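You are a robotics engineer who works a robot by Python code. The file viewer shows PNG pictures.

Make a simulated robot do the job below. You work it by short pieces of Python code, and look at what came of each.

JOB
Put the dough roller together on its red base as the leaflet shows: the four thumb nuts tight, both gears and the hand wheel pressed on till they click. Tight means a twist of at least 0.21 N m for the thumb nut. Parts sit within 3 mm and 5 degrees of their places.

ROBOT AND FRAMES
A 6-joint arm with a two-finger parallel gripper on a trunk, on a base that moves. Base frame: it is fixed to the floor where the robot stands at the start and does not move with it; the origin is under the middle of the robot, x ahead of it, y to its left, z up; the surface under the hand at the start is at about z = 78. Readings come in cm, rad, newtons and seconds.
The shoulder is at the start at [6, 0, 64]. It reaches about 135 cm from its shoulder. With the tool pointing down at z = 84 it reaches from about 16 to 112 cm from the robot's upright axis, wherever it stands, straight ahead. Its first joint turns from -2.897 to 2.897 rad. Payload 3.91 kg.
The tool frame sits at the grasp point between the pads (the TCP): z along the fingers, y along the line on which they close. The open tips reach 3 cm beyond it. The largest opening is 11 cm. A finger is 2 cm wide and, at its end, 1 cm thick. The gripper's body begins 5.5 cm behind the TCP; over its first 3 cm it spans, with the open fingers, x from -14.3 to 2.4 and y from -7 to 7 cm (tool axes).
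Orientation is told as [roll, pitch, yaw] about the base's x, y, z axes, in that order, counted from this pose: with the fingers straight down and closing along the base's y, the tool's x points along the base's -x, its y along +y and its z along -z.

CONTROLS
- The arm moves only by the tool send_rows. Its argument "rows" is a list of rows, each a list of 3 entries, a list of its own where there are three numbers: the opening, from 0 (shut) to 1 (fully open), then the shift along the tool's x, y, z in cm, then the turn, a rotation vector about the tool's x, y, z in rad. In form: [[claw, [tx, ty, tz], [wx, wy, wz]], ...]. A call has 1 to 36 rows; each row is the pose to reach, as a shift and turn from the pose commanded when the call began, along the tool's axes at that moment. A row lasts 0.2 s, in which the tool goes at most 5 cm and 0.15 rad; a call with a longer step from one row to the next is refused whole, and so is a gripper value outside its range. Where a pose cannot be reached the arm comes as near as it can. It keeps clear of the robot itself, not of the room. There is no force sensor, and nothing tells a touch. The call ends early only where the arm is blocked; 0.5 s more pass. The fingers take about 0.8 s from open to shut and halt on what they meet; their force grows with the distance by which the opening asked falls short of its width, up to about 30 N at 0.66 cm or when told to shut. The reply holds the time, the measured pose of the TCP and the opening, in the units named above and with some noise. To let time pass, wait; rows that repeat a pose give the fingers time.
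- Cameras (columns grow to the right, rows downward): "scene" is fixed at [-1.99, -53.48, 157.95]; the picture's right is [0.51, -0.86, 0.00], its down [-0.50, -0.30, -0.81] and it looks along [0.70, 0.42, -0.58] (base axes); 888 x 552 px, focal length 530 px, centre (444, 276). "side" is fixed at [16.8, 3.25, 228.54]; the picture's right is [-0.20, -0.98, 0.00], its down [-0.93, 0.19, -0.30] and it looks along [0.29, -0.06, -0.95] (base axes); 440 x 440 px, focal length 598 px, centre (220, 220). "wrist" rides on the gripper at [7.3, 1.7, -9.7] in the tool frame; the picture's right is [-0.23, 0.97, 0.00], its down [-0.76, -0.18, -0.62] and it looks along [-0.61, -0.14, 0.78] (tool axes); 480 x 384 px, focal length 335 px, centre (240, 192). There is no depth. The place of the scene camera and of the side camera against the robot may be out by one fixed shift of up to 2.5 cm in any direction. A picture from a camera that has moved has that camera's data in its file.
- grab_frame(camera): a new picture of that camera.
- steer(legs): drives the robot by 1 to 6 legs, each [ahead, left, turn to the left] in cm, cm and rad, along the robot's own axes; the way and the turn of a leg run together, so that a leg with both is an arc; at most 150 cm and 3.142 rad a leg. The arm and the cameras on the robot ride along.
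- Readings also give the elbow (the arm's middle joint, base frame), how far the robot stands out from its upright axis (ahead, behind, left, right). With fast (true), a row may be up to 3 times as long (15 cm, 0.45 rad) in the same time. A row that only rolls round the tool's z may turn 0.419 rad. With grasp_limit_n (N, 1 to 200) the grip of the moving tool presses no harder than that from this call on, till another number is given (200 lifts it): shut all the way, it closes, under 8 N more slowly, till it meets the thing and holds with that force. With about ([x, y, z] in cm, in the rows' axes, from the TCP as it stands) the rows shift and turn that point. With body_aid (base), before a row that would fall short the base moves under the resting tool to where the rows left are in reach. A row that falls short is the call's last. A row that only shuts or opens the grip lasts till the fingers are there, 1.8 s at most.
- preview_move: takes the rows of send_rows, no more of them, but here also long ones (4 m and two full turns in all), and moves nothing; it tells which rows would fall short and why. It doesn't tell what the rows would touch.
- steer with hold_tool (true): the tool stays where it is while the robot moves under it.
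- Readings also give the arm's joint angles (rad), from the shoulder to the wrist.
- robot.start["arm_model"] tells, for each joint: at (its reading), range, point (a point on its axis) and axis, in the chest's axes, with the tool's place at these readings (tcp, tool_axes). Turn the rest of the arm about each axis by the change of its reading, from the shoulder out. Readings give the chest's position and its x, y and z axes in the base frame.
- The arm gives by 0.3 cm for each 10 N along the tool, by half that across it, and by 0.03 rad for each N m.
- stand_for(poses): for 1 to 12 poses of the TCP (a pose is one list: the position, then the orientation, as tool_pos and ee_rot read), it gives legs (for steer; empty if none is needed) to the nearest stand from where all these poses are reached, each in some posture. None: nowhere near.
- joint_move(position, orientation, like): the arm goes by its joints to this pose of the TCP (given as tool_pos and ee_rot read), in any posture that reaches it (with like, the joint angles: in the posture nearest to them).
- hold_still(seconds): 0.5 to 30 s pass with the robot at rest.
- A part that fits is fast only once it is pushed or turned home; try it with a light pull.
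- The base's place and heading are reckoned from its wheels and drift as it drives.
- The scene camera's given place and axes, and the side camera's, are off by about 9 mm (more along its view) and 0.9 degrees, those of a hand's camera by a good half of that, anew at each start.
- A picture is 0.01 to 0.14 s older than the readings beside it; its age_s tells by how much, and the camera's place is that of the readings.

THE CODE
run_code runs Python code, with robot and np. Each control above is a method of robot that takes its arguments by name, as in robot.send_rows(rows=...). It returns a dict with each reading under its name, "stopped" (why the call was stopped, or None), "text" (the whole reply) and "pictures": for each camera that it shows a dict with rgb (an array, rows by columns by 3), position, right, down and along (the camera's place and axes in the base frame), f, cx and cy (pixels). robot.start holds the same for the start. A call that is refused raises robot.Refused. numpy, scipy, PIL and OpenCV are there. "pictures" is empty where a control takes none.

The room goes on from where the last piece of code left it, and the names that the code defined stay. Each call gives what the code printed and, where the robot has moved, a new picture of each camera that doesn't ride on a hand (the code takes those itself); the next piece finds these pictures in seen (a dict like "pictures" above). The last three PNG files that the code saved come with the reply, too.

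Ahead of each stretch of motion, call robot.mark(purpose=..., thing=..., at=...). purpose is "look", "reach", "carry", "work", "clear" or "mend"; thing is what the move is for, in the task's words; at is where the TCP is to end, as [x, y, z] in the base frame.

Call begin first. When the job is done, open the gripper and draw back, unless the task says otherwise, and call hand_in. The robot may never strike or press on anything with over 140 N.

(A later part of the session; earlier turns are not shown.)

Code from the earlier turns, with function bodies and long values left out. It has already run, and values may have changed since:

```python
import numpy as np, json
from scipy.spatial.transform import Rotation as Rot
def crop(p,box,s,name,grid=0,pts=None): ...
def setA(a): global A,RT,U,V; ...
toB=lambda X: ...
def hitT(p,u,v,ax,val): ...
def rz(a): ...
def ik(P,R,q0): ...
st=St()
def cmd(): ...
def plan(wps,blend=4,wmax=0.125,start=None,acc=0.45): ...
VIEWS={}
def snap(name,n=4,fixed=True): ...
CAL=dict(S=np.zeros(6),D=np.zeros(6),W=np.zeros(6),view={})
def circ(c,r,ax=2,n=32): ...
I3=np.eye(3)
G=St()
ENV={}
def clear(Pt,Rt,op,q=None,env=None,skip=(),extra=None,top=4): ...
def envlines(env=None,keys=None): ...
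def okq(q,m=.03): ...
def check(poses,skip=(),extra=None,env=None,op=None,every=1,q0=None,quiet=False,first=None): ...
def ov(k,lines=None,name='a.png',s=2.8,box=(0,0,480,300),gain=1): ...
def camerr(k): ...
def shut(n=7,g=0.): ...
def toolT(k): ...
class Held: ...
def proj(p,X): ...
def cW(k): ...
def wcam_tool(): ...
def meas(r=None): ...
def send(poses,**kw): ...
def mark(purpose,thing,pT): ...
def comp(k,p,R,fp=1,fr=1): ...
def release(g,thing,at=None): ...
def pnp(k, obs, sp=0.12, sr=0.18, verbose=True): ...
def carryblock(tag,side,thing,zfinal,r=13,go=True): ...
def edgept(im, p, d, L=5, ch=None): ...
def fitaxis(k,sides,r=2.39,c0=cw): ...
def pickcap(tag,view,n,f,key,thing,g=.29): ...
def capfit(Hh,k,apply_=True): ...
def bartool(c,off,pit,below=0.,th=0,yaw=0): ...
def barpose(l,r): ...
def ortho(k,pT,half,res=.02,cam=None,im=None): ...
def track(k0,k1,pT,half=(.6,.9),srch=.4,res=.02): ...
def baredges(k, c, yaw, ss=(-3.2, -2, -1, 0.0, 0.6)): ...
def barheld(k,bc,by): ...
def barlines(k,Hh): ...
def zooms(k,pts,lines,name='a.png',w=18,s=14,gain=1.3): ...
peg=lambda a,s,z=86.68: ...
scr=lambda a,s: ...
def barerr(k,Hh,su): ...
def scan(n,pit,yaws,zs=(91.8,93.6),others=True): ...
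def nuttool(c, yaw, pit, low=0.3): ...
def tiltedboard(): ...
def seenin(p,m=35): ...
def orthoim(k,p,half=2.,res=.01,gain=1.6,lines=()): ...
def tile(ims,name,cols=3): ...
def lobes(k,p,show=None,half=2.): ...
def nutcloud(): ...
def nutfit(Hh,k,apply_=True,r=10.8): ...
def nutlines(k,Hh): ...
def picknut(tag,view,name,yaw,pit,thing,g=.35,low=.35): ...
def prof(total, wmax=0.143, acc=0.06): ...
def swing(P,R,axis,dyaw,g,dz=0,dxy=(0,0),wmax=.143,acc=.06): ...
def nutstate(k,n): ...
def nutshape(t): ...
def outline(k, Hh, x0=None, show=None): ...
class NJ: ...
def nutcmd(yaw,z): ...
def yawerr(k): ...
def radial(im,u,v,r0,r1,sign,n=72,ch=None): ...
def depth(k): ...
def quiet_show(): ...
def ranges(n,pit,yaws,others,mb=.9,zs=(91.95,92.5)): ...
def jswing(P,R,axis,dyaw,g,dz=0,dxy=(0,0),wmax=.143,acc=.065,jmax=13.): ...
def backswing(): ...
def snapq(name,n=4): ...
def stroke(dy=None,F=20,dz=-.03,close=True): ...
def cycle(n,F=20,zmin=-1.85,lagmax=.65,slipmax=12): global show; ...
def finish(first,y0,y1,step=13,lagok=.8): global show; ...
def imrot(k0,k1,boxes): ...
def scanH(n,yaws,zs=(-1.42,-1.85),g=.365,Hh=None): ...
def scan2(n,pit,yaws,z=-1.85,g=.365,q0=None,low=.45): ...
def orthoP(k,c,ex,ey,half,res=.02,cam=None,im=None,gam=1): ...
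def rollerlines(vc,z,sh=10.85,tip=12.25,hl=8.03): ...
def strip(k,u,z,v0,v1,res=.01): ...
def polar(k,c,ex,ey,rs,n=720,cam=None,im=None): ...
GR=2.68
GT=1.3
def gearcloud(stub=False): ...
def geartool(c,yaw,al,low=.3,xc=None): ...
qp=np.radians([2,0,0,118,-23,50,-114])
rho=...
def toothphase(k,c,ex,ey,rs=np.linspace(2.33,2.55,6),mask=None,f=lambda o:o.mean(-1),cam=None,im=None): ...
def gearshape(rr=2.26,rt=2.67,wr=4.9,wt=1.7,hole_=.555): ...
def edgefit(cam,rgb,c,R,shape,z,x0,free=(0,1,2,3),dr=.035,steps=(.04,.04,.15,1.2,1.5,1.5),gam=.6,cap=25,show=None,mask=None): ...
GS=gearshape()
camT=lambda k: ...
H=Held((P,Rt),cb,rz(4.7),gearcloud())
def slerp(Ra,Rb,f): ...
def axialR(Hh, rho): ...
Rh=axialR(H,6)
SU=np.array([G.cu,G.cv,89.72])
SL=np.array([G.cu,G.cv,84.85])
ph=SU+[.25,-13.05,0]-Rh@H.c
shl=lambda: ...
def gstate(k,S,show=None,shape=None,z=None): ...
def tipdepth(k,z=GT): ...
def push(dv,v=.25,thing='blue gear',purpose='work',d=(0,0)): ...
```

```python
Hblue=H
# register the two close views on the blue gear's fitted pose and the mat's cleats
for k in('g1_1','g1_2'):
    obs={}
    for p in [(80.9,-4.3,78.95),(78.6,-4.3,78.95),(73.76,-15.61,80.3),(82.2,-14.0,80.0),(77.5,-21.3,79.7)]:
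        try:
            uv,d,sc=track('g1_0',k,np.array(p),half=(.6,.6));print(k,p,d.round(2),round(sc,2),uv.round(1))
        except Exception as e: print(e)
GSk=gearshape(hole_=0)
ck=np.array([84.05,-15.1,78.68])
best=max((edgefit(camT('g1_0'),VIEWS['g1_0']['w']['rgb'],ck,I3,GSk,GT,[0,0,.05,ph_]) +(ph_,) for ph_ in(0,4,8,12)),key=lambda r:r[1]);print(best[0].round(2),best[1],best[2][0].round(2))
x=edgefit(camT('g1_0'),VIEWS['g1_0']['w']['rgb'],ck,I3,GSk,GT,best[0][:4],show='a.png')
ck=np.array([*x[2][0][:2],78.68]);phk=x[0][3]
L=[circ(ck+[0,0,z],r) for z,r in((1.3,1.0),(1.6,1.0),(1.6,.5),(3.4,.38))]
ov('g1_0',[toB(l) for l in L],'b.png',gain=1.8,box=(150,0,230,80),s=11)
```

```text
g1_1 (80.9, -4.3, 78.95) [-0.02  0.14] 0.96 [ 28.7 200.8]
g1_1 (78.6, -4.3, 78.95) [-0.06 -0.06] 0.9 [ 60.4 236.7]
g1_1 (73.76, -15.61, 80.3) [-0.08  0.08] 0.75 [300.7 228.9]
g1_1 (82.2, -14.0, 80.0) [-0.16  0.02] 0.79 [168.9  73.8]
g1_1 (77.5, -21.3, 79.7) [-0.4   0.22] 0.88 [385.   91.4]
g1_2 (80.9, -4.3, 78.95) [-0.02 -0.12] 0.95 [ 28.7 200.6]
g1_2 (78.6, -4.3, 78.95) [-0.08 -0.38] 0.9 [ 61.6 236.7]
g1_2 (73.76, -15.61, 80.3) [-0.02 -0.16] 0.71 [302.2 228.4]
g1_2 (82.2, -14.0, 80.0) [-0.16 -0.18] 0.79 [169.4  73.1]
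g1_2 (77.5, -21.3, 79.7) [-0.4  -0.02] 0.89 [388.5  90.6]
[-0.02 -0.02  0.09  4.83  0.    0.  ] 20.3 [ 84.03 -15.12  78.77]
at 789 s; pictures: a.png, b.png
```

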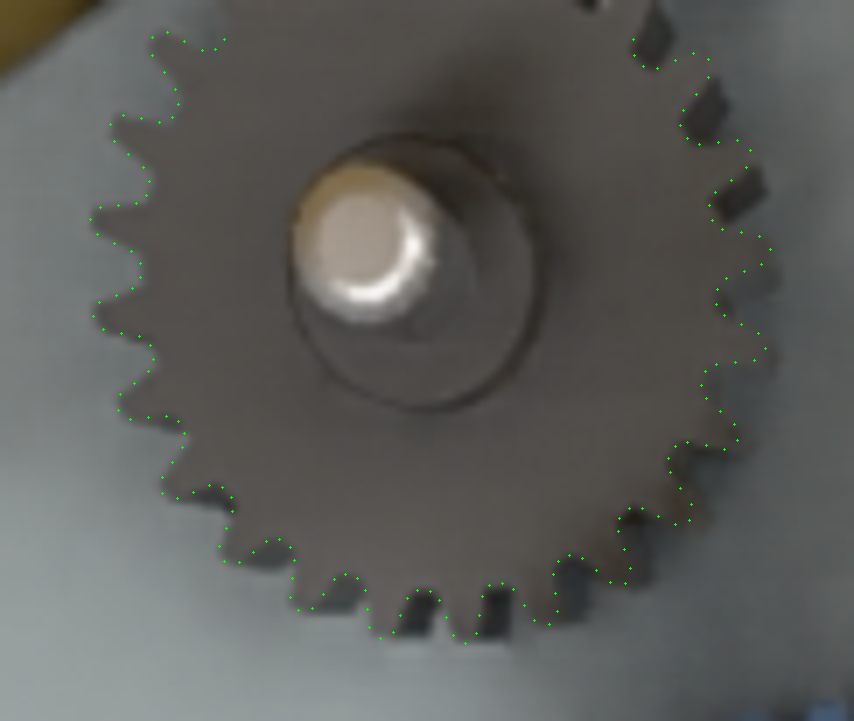

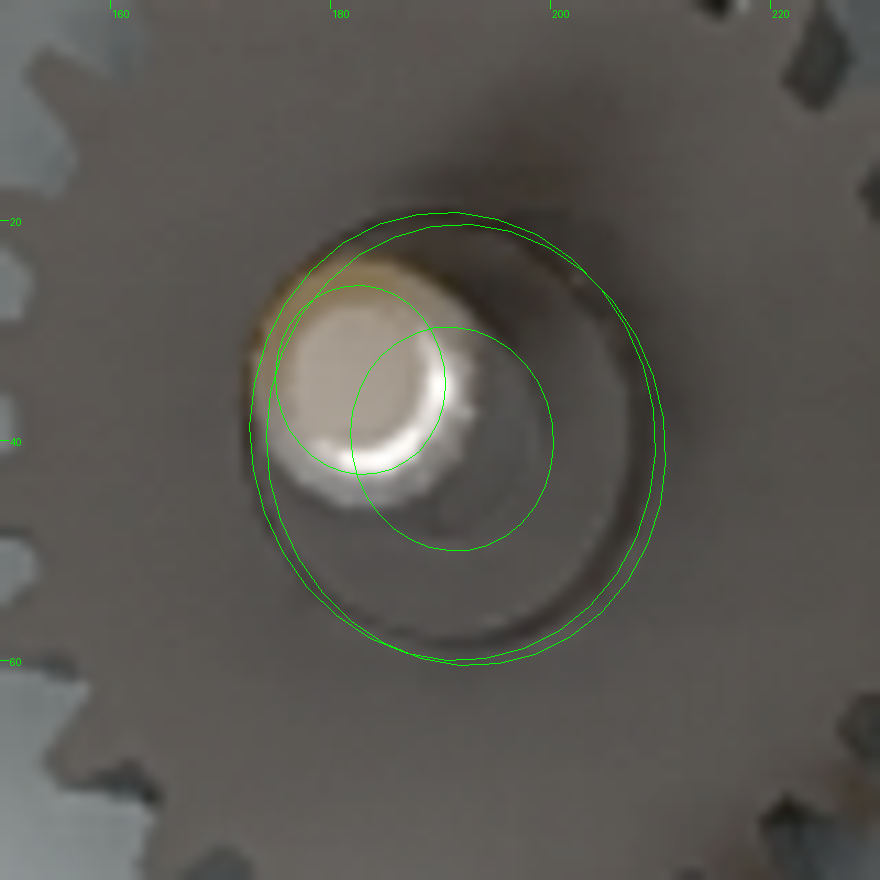

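```python
for px in((0,293),(200,137),(395,0)): print([hitT(cW('g1_0'),px[0]/2.8,px[1]/2.8,2,z).round(2) for z in(78.68,78.0)])
ENV['black']=[('c',ck+[0,0,.65],np.array([GR,.65]),I3),('c',ck+[0,0,1.5],np.array([.9,.2]),I3),('c',ck+[0,0,2.5],np.array([.5,.87]),I3)]
print(ENV['wall'],ENV['trails'])
for al in(22,25,28):
  for y in(145,155,165,172):
    p,R=geartool(ck,y,al);q,e=ik(toB(p),RT@R,qp);print('rim',al,y,okq(q),np.degrees(q)[3:].round(),clear(p,R,5.9,q,skip=('table','black'),top=4))
for al in(25,30,33):
  for y in(135,145,155,165):
    p,R=geartool(ck+[0,0,1.7],y,al,low=.25,xc=-.55);q,e=ik(toB(p),RT@R,qp);print('stub',al,y,okq(q),np.degrees(q)[3:].round(),clear(p,R,2.2,q,skip=('table','black'),top=4))
```

```text
[array([87.44, -2.16, 78.68]), array([87.69, -1.66, 78.  ])]
[array([87.65, -8.36, 78.68]), array([87.91, -8.06, 78.  ])]
[array([ 87.61, -13.54,  78.68]), array([ 87.87, -13.41,  78.  ])]
[('b', array([103.85, -15.  , 125.  ]), array([ 16.15, 105.  , 125.  ]), array([[1., 0., 0.],
       [0., 1., 0.],
       [0., 0., 1.]]))] [('b', array([68.9 ,  7.8 , 79.17]), array([3.6 , 0.4 , 0.49]), array([[1., 0., 0.],
       [0., 1., 0.],
       [0., 0., 1.]])), ('b', array([68.9 , -3.05, 79.17]), array([3.6 , 0.4 , 0.49]), array([[1., 0., 0.],
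       [0., 1., 0.],
       [0., 0., 1.]]))]
rim 22 145 True [ 106.  -19.   48. -129.] [(0.24, 'wall', 'tip'), (0.3, 'mat', 'tip'), (1.24, 'wheel', 'tip'), (2.47, 'trails', 'copper')]
rim 22 155 True [ 107.  -15.   45. -141.] [(0.08, 'wall', 'cam'), (0.3, 'mat', 'tip'), (1.34, 'wheel', 'tip'), (3.64, 'board2', 'copper')]
rim 22 165 True [ 107.  -10.   43. -155.] [(-0.37, 'wall', 'cam'), (0.3, 'mat', 'tip'), (1.48, 'wheel', 'tip'), (2.78, 'board2', 'copper')]
rim 22 172 True [ 108.   -6.   42. -166.] [(-0.62, 'wall', 'cam'), (0.3, 'mat', 'tip'), (1.43, 'wheel', 'tip'), (2.29, 'board2', 'copper')]
rim 25 145 True [ 107.  -23.   46. -125.] [(0.25, 'wall', 'tip'), (0.3, 'mat', 'tip'), (1.24, 'wheel', 'tip'), (1.84, 'trails', 'copper')]
rim 25 155 True [ 108.  -18.   42. -139.] [(0.3, 'mat', 'tip'), (0.72, 'wall', 'tip'), (1.35, 'wheel', 'tip'), (2.92, 'board1', 'copper')]
rim 25 165 True [ 109.  -12.   39. -153.] [(0.3, 'mat', 'tip'), (0.48, 'wall', 'cam'), (1.48, 'wheel', 'tip'), (2.11, 'board2', 'copper')]
rim 25 172 True [ 109.   -7.   38. -165.] [(0.26, 'wall', 'cam'), (0.3, 'mat', 'tip'), (1.43, 'wheel', 'tip'), (1.58, 'board2', 'copper')]
rim 28 145 True [ 108.  -27.   44. -122.] [(0.25, 'wall', 'tip'), (0.3, 'mat', 'tip'), (1.26, 'wheel', 'tip'), (1.43, 'trails', 'copper')]
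rim 28 155 True [ 109.  -22.   39. -135.] [(0.3, 'mat', 'tip'), (0.73, 'wall', 'tip'), (1.36, 'wheel', 'tip'), (2.19, 'board1', 'copper')]
rim 28 165 True [ 110.  -15.   36. -151.] [(0.3, 'mat', 'tip'), (1.29, 'wall', 'tip'), (1.42, 'board2', 'copper'), (1.48, 'wheel', 'tip')]
rim 28 172 True [ 111.   -9.   34. -163.] [(0.3, 'mat', 'tip'), (0.88, 'board2', 'copper'), (1.14, 'wall', 'cam'), (1.43, 'wheel', 'tip')]
stub 25 135 True [ 104.  -25.   52. -114.] [(0.5, 'wall', 'body'), (1.95, 'mat', 'tip'), (2.23, 'shelf', 'forearm'), (3.05, 'trails', 'copper')]
stub 25 145 True [ 106.  -22.   47. -126.] [(1.37, 'wall', 'body'), (1.95, 'mat', 'tip'), (3.04, 'shelf', 'wrist'), (3.13, 'trails', 'copper')]
stub 25 155 True [ 107.  -18.   44. -139.] [(1.02, 'wall', 'cam'), (1.95, 'mat', 'tip'), (3.57, 'wheel', 'tip'), (3.65, 'shelf', 'wrist')]
stub 25 165 True [ 108.  -12.   41. -154.] [(0.63, 'wall', 'cam'), (1.95, 'mat', 'tip'), (3.48, 'wheel', 'tip'), (3.69, 'board2', 'copper')]
stub 30 135 True [ 106.  -32.   49. -108.] [(1.06, 'wall', 'body'), (1.72, 'trails', 'copper'), (1.95, 'mat', 'tip'), (2.38, 'shelf', 'wrist')]
stub 30 145 True [ 108.  -29.   44. -120.] [(1.5, 'wall', 'tip'), (1.94, 'trails', 'copper'), (1.95, 'mat', 'tip'), (3.49, 'board1', 'copper')]
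stub 30 155 True [ 109.  -24.   39. -134.] [(1.71, 'wall', 'tip'), (1.95, 'mat', 'tip'), (2.95, 'board1', 'copper'), (3.58, 'board2', 'copper')]
stub 30 165 True [ 110.  -17.   35. -150.] [(1.95, 'mat', 'tip'), (1.99, 'wall', 'tip'), (2.57, 'board2', 'copper'), (2.68, 'board1', 'copper')]
stub 33 135 True [ 108.  -36.   48. -105.] [(0.93, 'trails', 'copper'), (1.39, 'wall', 'body'), (1.64, 'mat', 'copper'), (2.64, 'shelf', 'wrist')]
stub 33 145 True [ 109.  -34.   42. -116.] [(1.42, 'trails', 'copper'), (1.54, 'wall', 'tip'), (1.64, 'mat', 'copper'), (2.78, 'board1', 'copper')]
stub 33 155 True [ 111.  -28.   37. -129.] [(1.64, 'mat', 'copper'), (1.76, 'wall', 'tip'), (2.18, 'board1', 'copper'), (3.04, 'board2', 'copper')]
stub 33 165 True [ 112.  -20.   32. -146.] [(1.64, 'mat', 'copper'), (1.9, 'board1', 'copper'), (1.9, 'board2', 'copper'), (2.04, 'wall', 'tip')]
at 789 s; pictures: none, as the robot has not moved
```

```python
pa,Ra=cmd();p0=pa+[0,.49,0];R0_=Ra
cb_,Rb_=Hblue.world('g1_7');tooth=Rb_[:,0];db=(np.degrees(np.arctan2(tooth[0],-tooth[2]))+7.5)%15-7.5;print('blue tooth from down',db)
ENV['blueB']=[('c',SU+[0,-10.83-.65,0],np.array([2.42,.65]),ENV['steelB'][0][3])]
pg,Rg=geartool(ck,162.3,28)
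wps=[dict(p=p0+[0,-3.5,0],R=R0_,g=.535,v=2.5),dict(p=p0+[-3,-11,-.8],R=slerp(R0_,Rg,.08)),dict(p=[70,-3,88.5],R=slerp(R0_,Rg,.6)),dict(p=[76.5,-14,88.5],R=Rg),dict(p=pg+[0,0,5.0],v=2.2)]
ps=plan(wps,blend=4,start=(p0,R0_,.535));check(ps,first=(p0,R0_,.535))
```

```text
blue tooth from down -3.1319023625138556
22 rows; q end [   8.    7.    0.  107.  -15.   42. -149.] max step [2. 2. 0. 2. 7. 4. 2.] 
   [(0.43, 'blueB', 'tip', 0), (1.13, 'wall', 'tip', 21), (1.29, 'redR', 'tip', 0), (1.32, 'whiteR', 'tip', 0), (1.53, 'tieF', 'tip', 0), (1.59, 'nutFR', 'tip', 0), (1.64, 'shelf', 'wrist', 7), (2.65, 'whiteB', 'tip', 1), (3.01, 'leaflet', 'wrist', 7)]
at 789 s; pictures: none, as the robot has not moved
```

```python
wps[1]['p']=p0+[-4.5,-11,-1.3];wps[2]['p']=[68.5,-3,88]
ps=plan(wps,blend=4,start=(p0,R0_,.535));check(ps,first=(p0,R0_,.535))
push(.49,v=.4);print('face read',(meas()[0]+meas()[1]@H.c-SU).round(2))
release(.535,'blue gear',p0+[0,-3.5,0]);snapq('g1_8');mark('reach','black gear',pg);send(ps)
k='g2_0';snap(k,6);camerr(k)
ov(k,[toB(circ(ck+[0,0,z],r)) for z,r in((1.3,GR),(1.7,.9),(3.37,.38))]+envlines(keys=['wheel']),'a.png',gain=1.4)
crop(VIEWS[k]['s'],(300,190,430,310),8,'b.png')
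```

```text
22 rows; q end [   8.    7.    0.  107.  -15.   42. -149.] max step [2. 2. 0. 2. 7. 3. 2.] 
   [(0.44, 'blueB', 'tip', 0), (1.13, 'wall', 'tip', 21), (1.3, 'redR', 'tip', 0), (1.33, 'whiteR', 'tip', 0), (1.54, 'tieF', 'tip', 0), (1.6, 'nutFR', 'tip', 0), (1.78, 'shelf', 'copper', 0), (2.6, 'whiteB', 'tip', 1), (3.14, 'black', 'tip', 21)]
t 789.6 stop None | meas T [75.55 26.29 90.71] err [-0.06 -0.35  0.15] roterr [-0.29  0.27 -0.  ] open 4.65 q [-0.134, 0.223, 0.0, 1.845, 1.395, 1.049, -2.053]
face read [  0.06 -11.01   0.24]
t 790.3 stop None | meas T [75.5  26.55 90.65] err [-0.11 -0.09  0.09] roterr [-0.25  0.35 -0.13] open 5.87 q [-0.136, 0.225, 0.0, 1.845, 1.395, 1.045, -2.051]
t 795.8 stop None | meas T [ 82.98 -14.93  87.24] err [-0.21 -0.08  0.14] roterr [-0.05  0.18  0.03] open 5.87 q [0.152, 0.105, 0.0, 1.861, -0.264, 0.735, -2.602]
g2_0 cam-cmd [-0.08 -0.05  0.18] [-0.03  0.32  0.27]
at 796 s; pictures: scene, side, a.png, b.png
```

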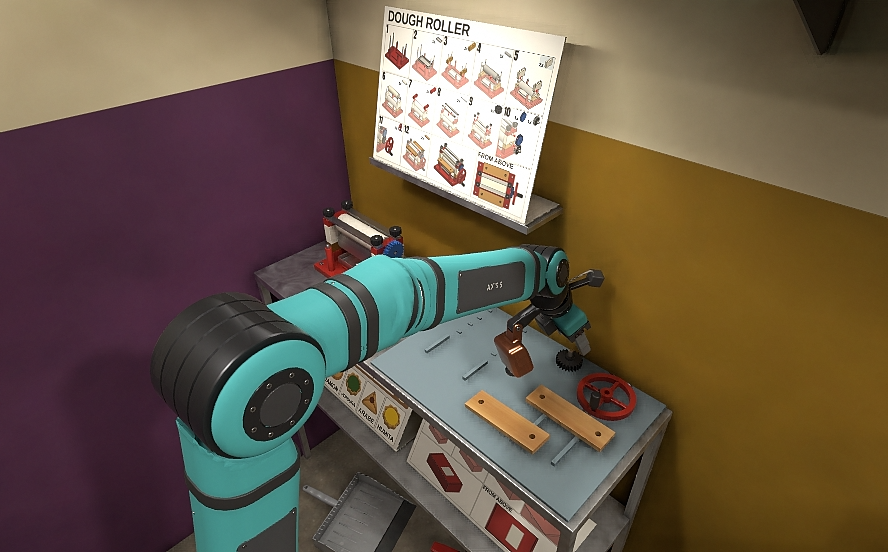

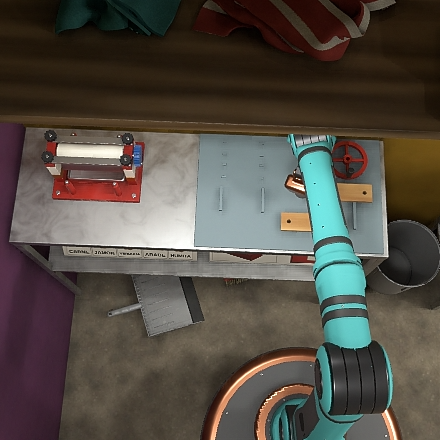

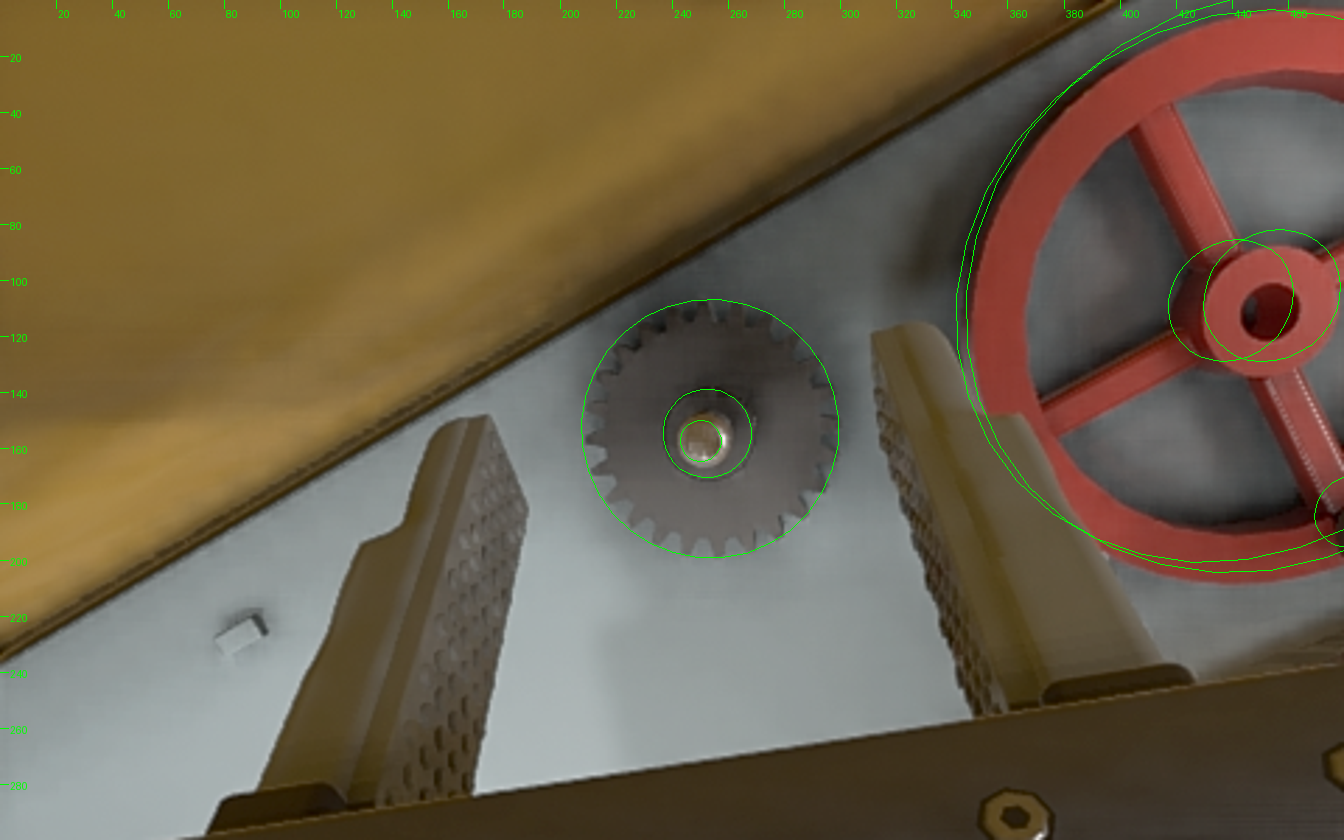

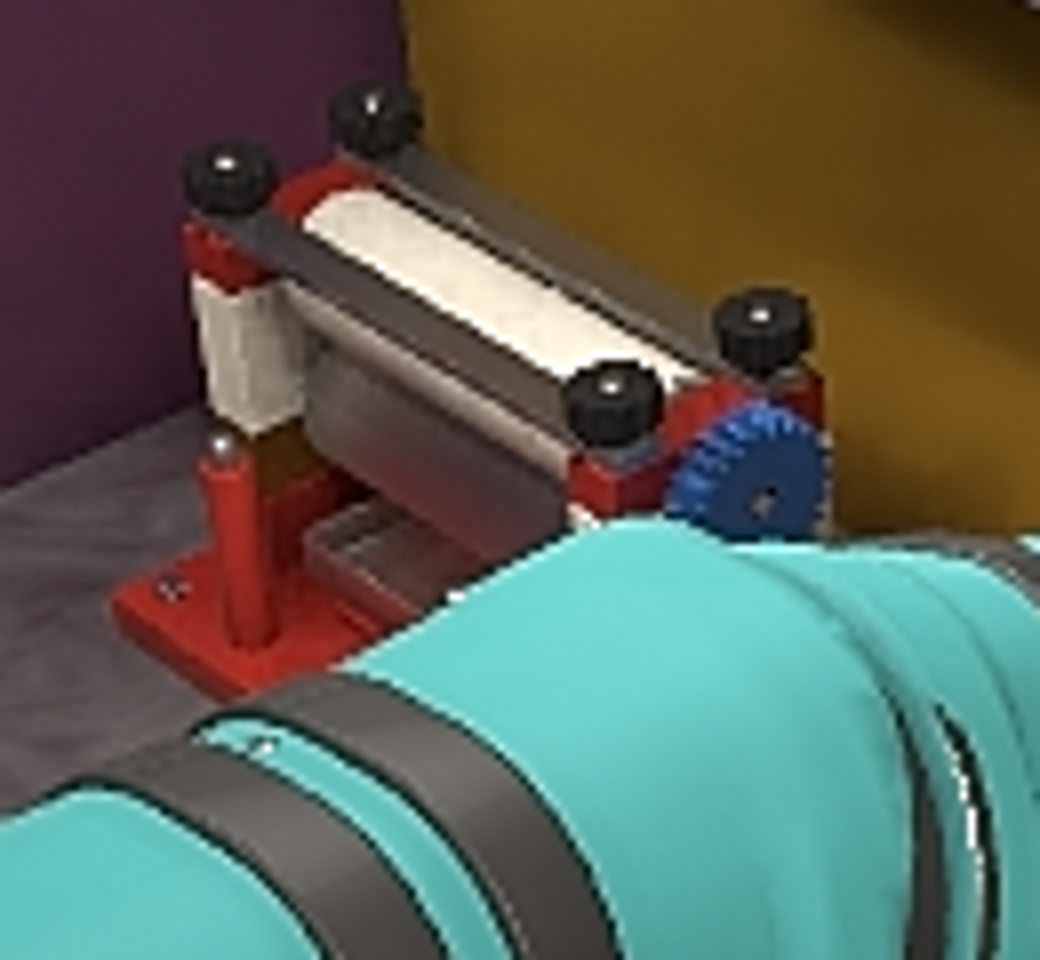

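```python
k='g2_0'
x,s,(c,R)=edgefit(camT(k),VIEWS[k]['w']['rgb'],ck,I3,GSk,GT,[0,0,.09,phk],free=(0,1,3),show='a.png');print(x.round(2),s)
CAL['view'][k]=np.zeros(6);obs={}
for d in([2,0,0],[-2,0,0],[0,2,0],[0,-2,0]): obs[tuple(ck+[0,0,1.39]+np.array(d))]=proj(cW(k),toB(c+[0,0,GT]+np.array(d)))
pnp(k,obs);camerr(k)
pg,Rg=geartool(ck,162.3,28,low=.3);pc,Rc=comp(k,pg,Rg,1,.6);pc=pc+[.03,0,-.05]
ps=plan([dict(p=pc+[0,0,2.6],R=Rc,g=.535),dict(p=pc,v=1.3)],blend=1.3);check(ps)
```

```text
[-0.03 -0.05  0.09  4.55  0.    0.  ] 17.4
pnp [-0.04  0.    0.   -0.   -0.03 -0.  ] res [-0.  0. -0. -0. -0. -0. -0.  0.]
g2_0 cam-cmd [-0.05 -0.    0.18] [-0.    0.3   0.27]
4 rows; q end [   8.    8.    0.  110.  -18.   36. -146.] max step [0. 1. 0. 2. 1. 2. 1.] 
   [(0.07, 'mat', 'tip', 3), (0.24, 'black', 'tip', 2), (0.75, 'table', 'tip', 3), (1.03, 'wall', 'tip', 2), (1.41, 'board2', 'copper', 3), (1.5, 'wheel', 'tip', 3), (2.6, 'shelf', 'wrist', 0)]
at 796 s; pictures: a.png
```

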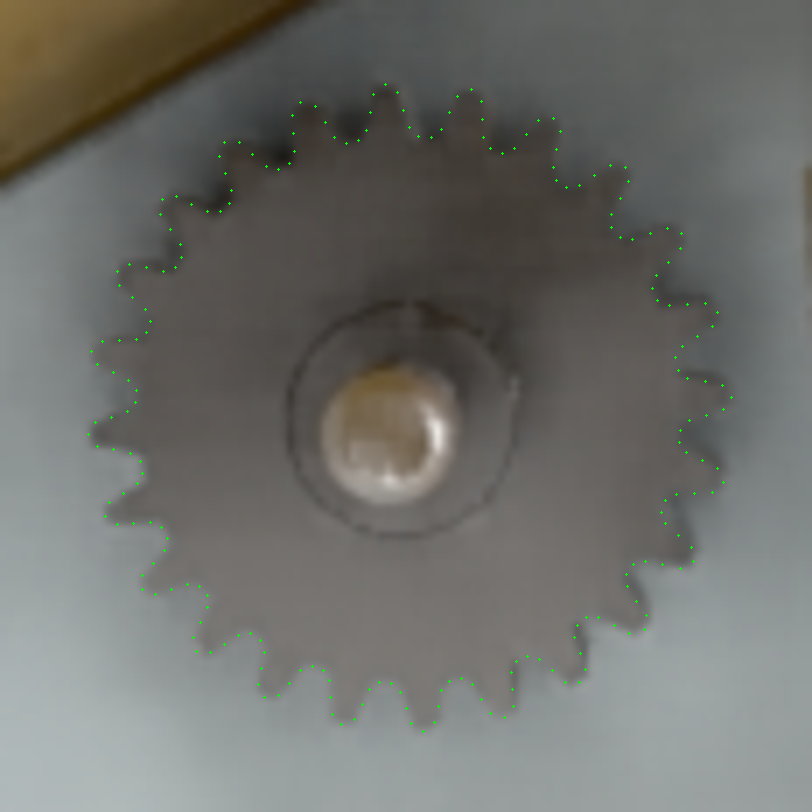

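```python
mark('reach','black gear',pg);send(ps)
k='g2_1';snap(k,4,fixed=False);dd=toolT(k)[0]-pg;print('off',dd.round(2),(meas()[0]-pg).round(2))
ov(k,[toB(circ(ck+[0,0,z],r)) for z,r in((1.3,GR),(1.7,.9),(3.37,.38))],'b.png',gain=1.4)
if np.abs(dd).max()<.38 and not st.r['stopped']:
    shut(7.5);snap('g2_2',6);camerr('g2_2')
    P,Rt=toolT('g2_2');H=Held((P,Rt),ck,rz(phk),gearcloud());print(H.c.round(2))
    best=max((edgefit(wcam_tool(),VIEWS['g2_2']['w']['rgb'],H.c,H.R,GSk,GT,[0,(H.R.T@[0,-H.c[1],0])[1],-.1,p_]) for p_ in(-4,0,4)),key=lambda r:r[1])
    x,s,(c,R)=edgefit(wcam_tool(),VIEWS['g2_2']['w']['rgb'],H.c,H.R,GSk,GT,best[0][:4],show='a.png');print(x.round(2),s,c.round(2),R[:,2].round(3))
```

```text
t 797.2 stop None | meas T [ 83.19 -14.96  82.01] err [-0.08 -0.11  0.14] roterr [-0.05  0.36  0.19] open 5.87 q [0.152, 0.138, 0.0, 1.922, -0.295, 0.646, -2.562]
off [-0.03  0.05 -0.14] [ 0.01 -0.11 -0.09]
t 798.5 stop None | meas T [ 83.22 -14.96  82.04] err [-0.05 -0.12  0.17] roterr [-0.36  0.22  0.17] open 4.72 q [0.15, 0.138, 0.0, 1.922, -0.305, 0.644, -2.555]
g2_2 cam-cmd [0.07 0.05 0.07] [-0.4   0.23  0.46]
[-0.87  0.07  3.24]
[ 0.03  0.09 -0.1  -0.35  0.    0.  ] 21.5 [-0.92 -0.02  3.32] [ 0.471  0.007 -0.882]
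at 799 s; pictures: scene, side, b.png, a.png
```

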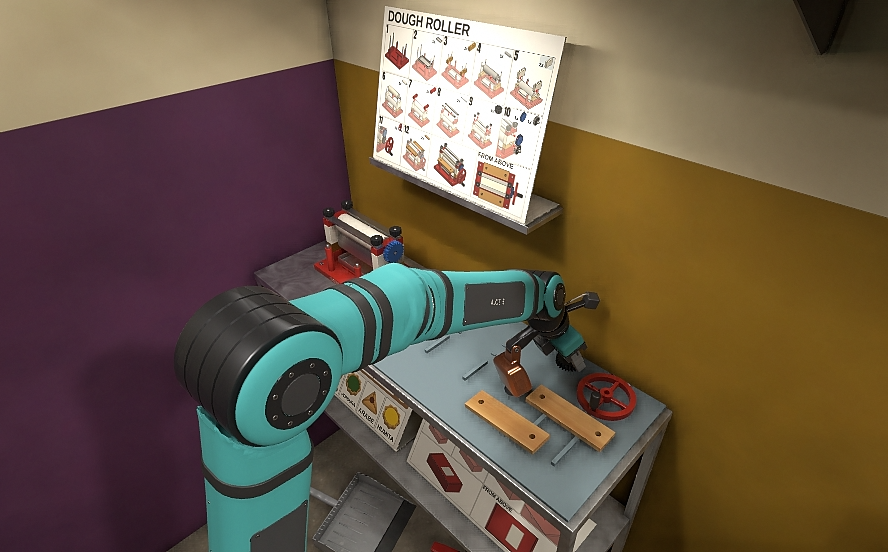

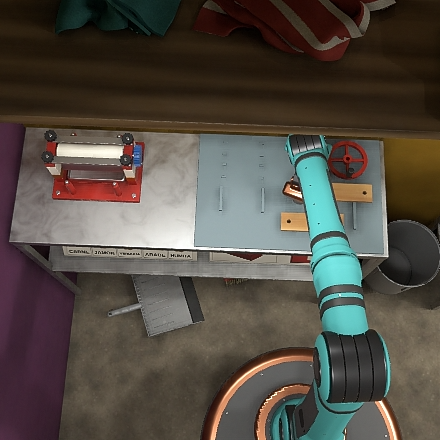

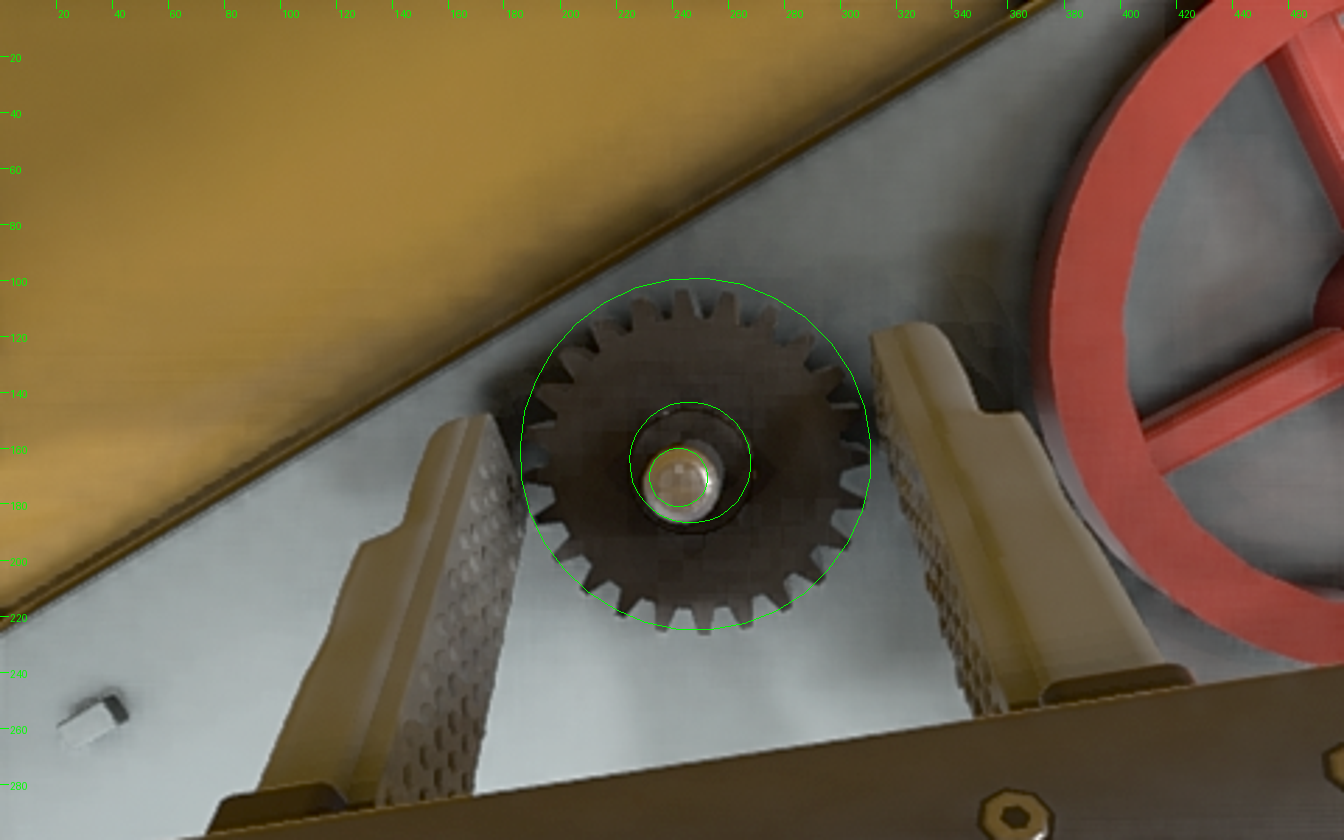

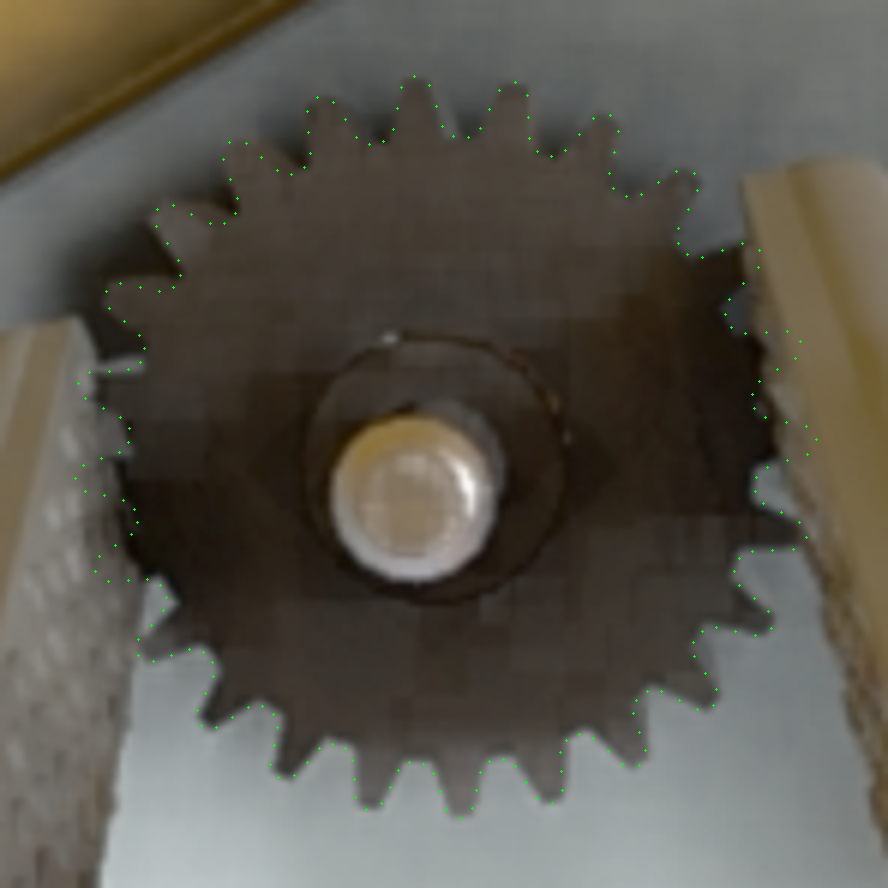

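```python
H.c=c.copy();H.R=R.copy();H.cloud=H.cloud if True else None
def upang(Rw): t=Rw[:,0];return np.degrees(np.arctan2(t[0],t[2]))%15
for rho in(-5,0,5,10): print(rho,upang(axialR(H,rho)@H.R).round(1))
want=(db+7.5-.25)%15;rho=((upang(axialR(H,0)@H.R)-want)+5)%15-5;print('rho',rho,want,upang(axialR(H,rho)@H.R))
Rh=Rot.from_rotvec(np.radians([.15,0,-.35])).as_matrix()@axialR(H,rho)
ph=SL+[.10,-13.3,.11]-Rh@H.c
p0,R0_=cmd()
wps=[dict(p=p0+[-1,0,4.5],R=R0_),dict(p=[70.5,0,87.5],R=slerp(R0_,Rh,.5)),dict(p=ph+[-1.8,-9,1.5],R=slerp(R0_,Rh,.95)),dict(p=ph+[0,-2.5,0],R=Rh),dict(p=ph,v=1.3)]
ps=[(p0,R0_,0.)]+plan(wps,blend=4.5);check(ps,extra=H.cloud,op=4.7,skip=('black',))
print([x for x in sorted([(clear(p,R,4.7,None,{k:ENV[k] for k in('shelf','leaflet','trails','rails','mat','table')},top=1)[0]) for p,R,g in ps[4:]])][:4])
```

```text
Traceback (most recent call last):
  File "code223", line 2, in <module>
    H.c=c.copy();H.R=R.copy();H.cloud=H.cloud if True else None
                              ^^^^^^^
AttributeError: property 'cloud' of 'Held' object has no setter
at 799 s; pictures: none, as the robot has not moved
```

```python
def upang(Rw): t=Rw[:,0];return np.degrees(np.arctan2(t[0],t[2]))%15
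for rho in(-5,0,5,10): print(rho,upang(axialR(H,rho)@H.R).round(1))
want=(db+7.5-.25)%15;rho=((upang(axialR(H,0)@H.R)-want)+5)%15-5;print('rho',rho,want,upang(axialR(H,rho)@H.R))
Rh=Rot.from_rotvec(np.radians([.15,0,-.35])).as_matrix()@axialR(H,rho)
ph=SL+[.10,-13.3,.11]-Rh@H.c
p0,R0_=cmd()
wps=[dict(p=p0+[-1,0,4.5],R=R0_),dict(p=[70.5,0,87.5],R=slerp(R0_,Rh,.5)),dict(p=ph+[-1.8,-9,1.5],R=slerp(R0_,Rh,.95)),dict(p=ph+[0,-2.5,0],R=Rh),dict(p=ph,v=1.3)]
ps=[(p0,R0_,0.)]+plan(wps,blend=4.5);check(ps,extra=H.cloud,op=4.7,skip=('black',))
print([x for x in sorted([(clear(p,R,4.7,None,{k:ENV[k] for k in('shelf','leaflet','trails','rails','mat','table')},top=1)[0]) for p,R,g in ps[4:]])][:4])
```

```text
-5 13.3
0 8.3
5 3.3
10 13.3
rho 4.218550715446597 4.118097637486144 4.118097637486159
21 rows; q end [  -7.   14.    0.  107.   75.   58. -117.] max step [2. 2. 0. 1. 6. 5. 2.] 
   [(-0.19, 'mat', 'held', 0), (0.49, 'table', 'held', 0), (0.98, 'steelB', 'held', 20), (1.03, 'wall', 'held', 0), (1.17, 'blueB', 'held', 20), (1.41, 'board2', 'copper', 0), (1.55, 'shelf', 'wrist', 5), (1.86, 'board1', 'copper', 0), (1.92, 'whiteB', 'held', 20)]
[(2.72, 'trails', 'cam'), (2.78, 'shelf', 'neck2'), (2.79, 'shelf', 'neck2'), (3.0, 'trails', 'cam')]
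at 799 s; pictures: none, as the robot has not moved
```

```python
wps=[dict(p=p0+[-1.5,0,4.2],R=R0_),dict(p=[76,-10,86.7],R=slerp(R0_,Rh,.17)),dict(p=[70.5,0,87.5],R=slerp(R0_,Rh,.5)),dict(p=ph+[-1.8,-9,1.5],R=slerp(R0_,Rh,.95)),dict(p=ph+[0,-2.5,0],R=Rh),dict(p=ph,v=1.3)]
ps=[(p0,R0_,0.)]+plan(wps,blend=4.5);check(ps,extra=H.cloud,op=4.7,skip=('black',))
```

```text
21 rows; q end [  -7.   14.    0.  107.   75.   58. -117.] max step [2. 2. 0. 1. 6. 5. 2.] 
   [(-0.19, 'mat', 'held', 0), (0.49, 'table', 'held', 0), (0.98, 'steelB', 'held', 20), (1.03, 'wall', 'held', 0), (1.17, 'blueB', 'held', 20), (1.41, 'board2', 'copper', 0), (1.84, 'shelf', 'wrist', 13), (1.86, 'board1', 'copper', 0), (1.92, 'whiteB', 'held', 20)]
at 799 s; pictures: none, as the robot has not moved
```

```python
mark('carry','black gear',ph+[0,2.5,0]);send(ps,grasp_limit_n=200);ENV.pop('black',None)
k='g2_3';snap(k,6);camerr(k)
x,s,(c,R)=edgefit(wcam_tool(),VIEWS[k]['w']['rgb'],H.c,H.R,GSk,GT,[0,0,0,0],free=range(6));print(x.round(2),s,c.round(2),R[:,2].round(3))
x,s,(c1,R1)=edgefit(wcam_tool(),VIEWS[k]['w']['rgb'],H.c,H.R,GSk,GT,[0,0,0,0],show='b.png');print(x.round(2),s,c1.round(2))
c,R=H.world(k);print('gear by cam',(c-SL).round(2),R[:,2].round(3))
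ov(k,shl()+envlines(keys=['ped','whiteR','brassR'])+[toB(circ(SU+[0,-12.33,0],r,1)) for r in(.555,GR)],'a.png',gain=1.3)
```

```text
t 803.7 stop None | meas T [75.66 23.8  85.74] err [ 0.03 -0.36  0.04] roterr [-0.29  0.33 -0.15] open 4.66 q [-0.112, 0.241, 0.0, 1.88, 1.295, 1.023, -2.025]
g2_3 cam-cmd [-0.16 -0.18  0.02] [-0.28  0.3   0.08]
[-0.    0.02 -0.09 -0.15  0.56  0.68] 22.8 [-0.97 -0.04  3.4 ] [ 0.483  0.012 -0.875]
[ 0.01  0.   -0.06 -0.13  0.    0.  ] 22.7 [-0.94 -0.03  3.38]
gear by cam [ -0.07 -13.48   0.11] [-0.005 -1.     0.002]
at 804 s; pictures: scene, side, b.png, a.png
```

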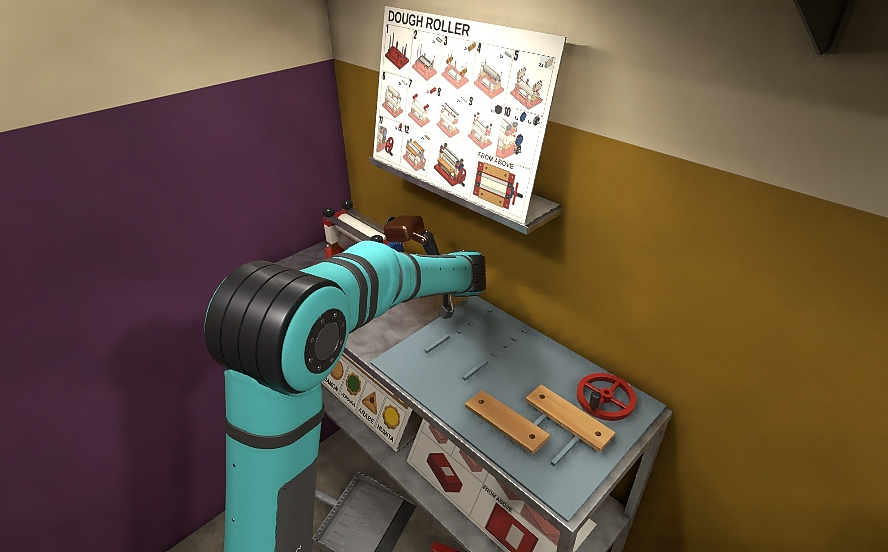

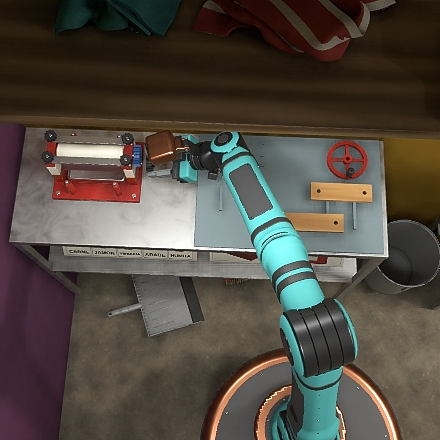

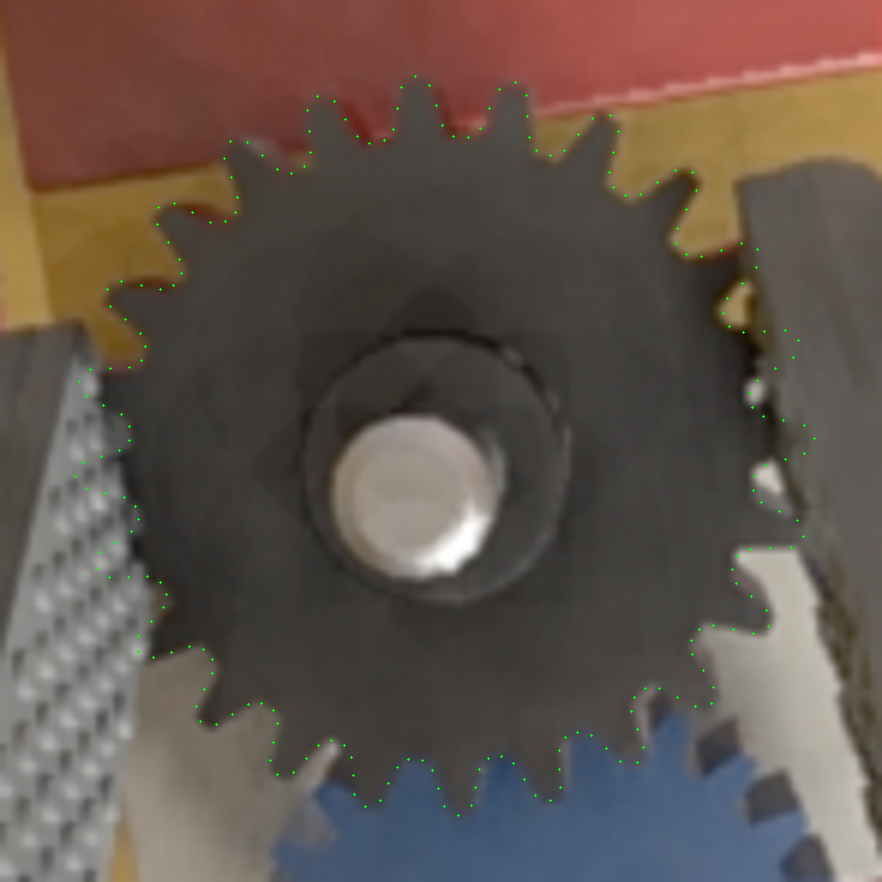

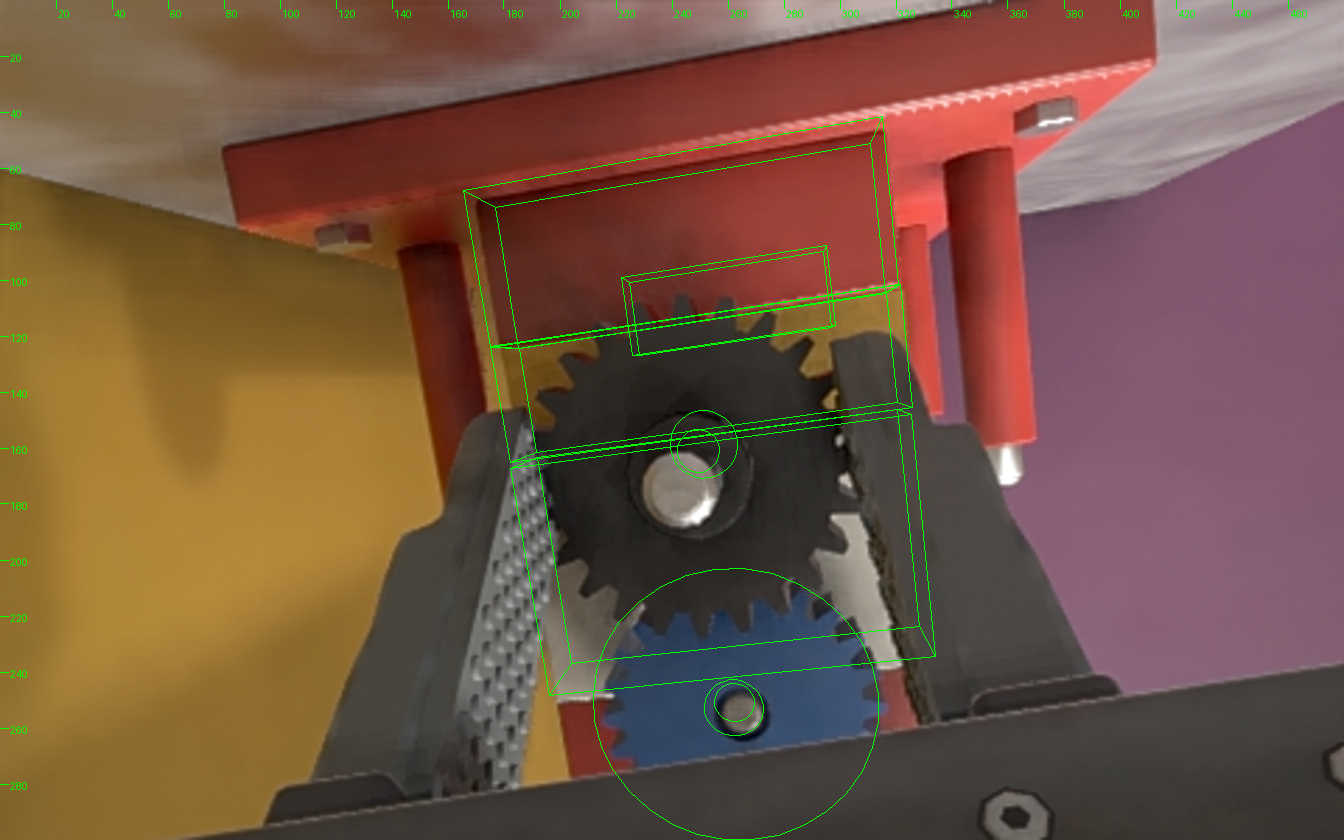

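```python
k='g2_3';im=VIEWS[k]['w']['rgb']
Rb0=Rb_.copy();cb0=SU+[-.1,-11.03,.15]
msk=lambda p:(p[:,1]>222)&(p[:,1]<268-(p[:,0]-260)*.11)
best=max((edgefit(camT(k),im,cb0,Rb0,GS,GT,[0,0,0,p_],free=(0,1,3),mask=msk) for p_ in(-4,0,4)),key=lambda r:r[1])
x,s,(cB,RB)=edgefit(camT(k),im,cb0,Rb0,GS,GT,best[0][:4],free=(0,1,3),mask=msk,show='a.png');print(x.round(2),s,(cB-SU).round(2))
a=radial(im,264.7,253.8,5,8.5,-1);print(a,(hitT(cW(k),a[0],a[1],1,G.cv-12.3)-SU).round(2))
print('pNR tip',hitT(cW(k),1009/2.8,485/2.8,1,34.82).round(2),'(was 69.08, 87.18)  shoulder',hitT(cW(k),1003/2.8,443/2.8,1,34.82).round(2))
H.c=c1.copy();H.R=R1.copy();c,R=H.world(k);tgt=cB-[0,0,4.86];print('shaft - bore',(tgt-c).round(2))
t=RB[:,0];db=(np.degrees(np.arctan2(t[0],-t[2]))+7.5)%15-7.5;print('blue',db,'black',upang(R),'want',(db+7.5)%15)
```

```text
[-0.03 -0.04  0.   -0.11  0.    0.  ] 23.0 [ -0.14 -11.03   0.16]
[265.24115792 255.05308868   6.74240679] [ -0.15 -12.3    0.15]
pNR tip [68.89 34.82 87.15] (was 69.08, 87.18)  shoulder [68.94 34.82 86.13]
shaft - bore [-0.08  2.39  0.06]
blue -3.2452329604353736 black 4.54972293410421 want 4.254767039564626
at 804 s; pictures: a.png
```

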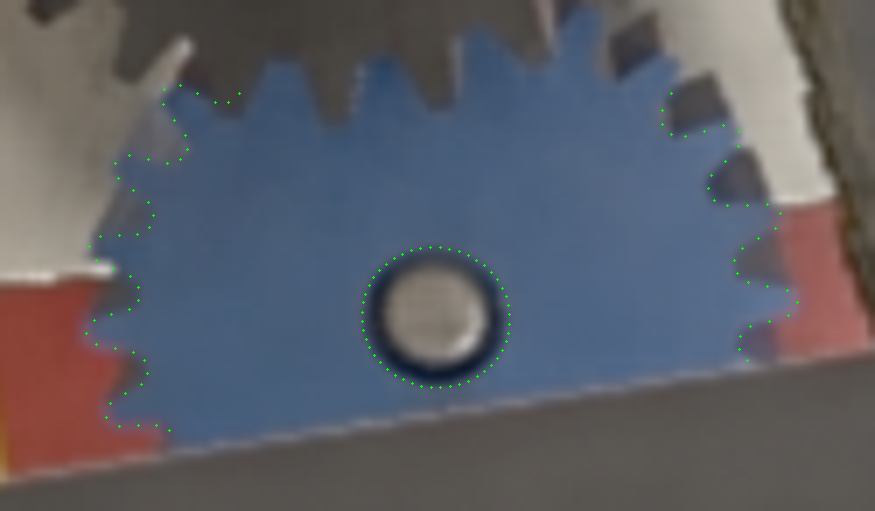

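```python
p0,R0_=cmd();p1=p0+[-.09,.55,.04];p2=p0+[-.09,2.0,.04]
Rc=Rot.from_rotvec(np.radians([.1,-.25,.2])).as_matrix()@R0_;d=R0_@H.c-Rc@H.c
ps=plan([dict(p=p1+d,R=Rc,v=.5),dict(p=p2+d,v=.45)],blend=.25);check(ps,extra=H.cloud,op=4.7)
mark('carry','black gear',p2);send(ps)
gstate('g2_4',SL,'b.png',shape=GSk);ov('g2_4',[],'a.png',gain=1.3)
```

```text
5 rows; q end [  -8.   15.    0.  107.   75.   57. -116.] max step [1. 1. 0. 0. 1. 0. 1.] 
   [(-0.36, 'blueB', 'held', 3), (-0.05, 'steelB', 'held', 2), (0.62, 'brassR', 'held', 4), (0.64, 'whiteR', 'held', 4), (0.68, 'ped', 'held', 4), (1.34, 'studs', 'held', 4), (1.61, 'whiteB', 'held', 1)]
t 805.1 stop None | meas T [75.54 25.87 85.72] err [-0.01 -0.28 -0.01] roterr [-0.18  0.27  0.08] open 4.66 q [-0.14, 0.251, 0.0, 1.866, 1.306, 1.004, -2.023]
g2_4 in hand [-0.02  0.02 -0.04  0.47  0.73  0.15] 21.4 | face: cam [ -0.12 -11.28   0.16] read [  0.   -11.52   0.12] cmd [  0.02 -11.24   0.14]
at 805 s; pictures: scene, side, b.png, a.png
```

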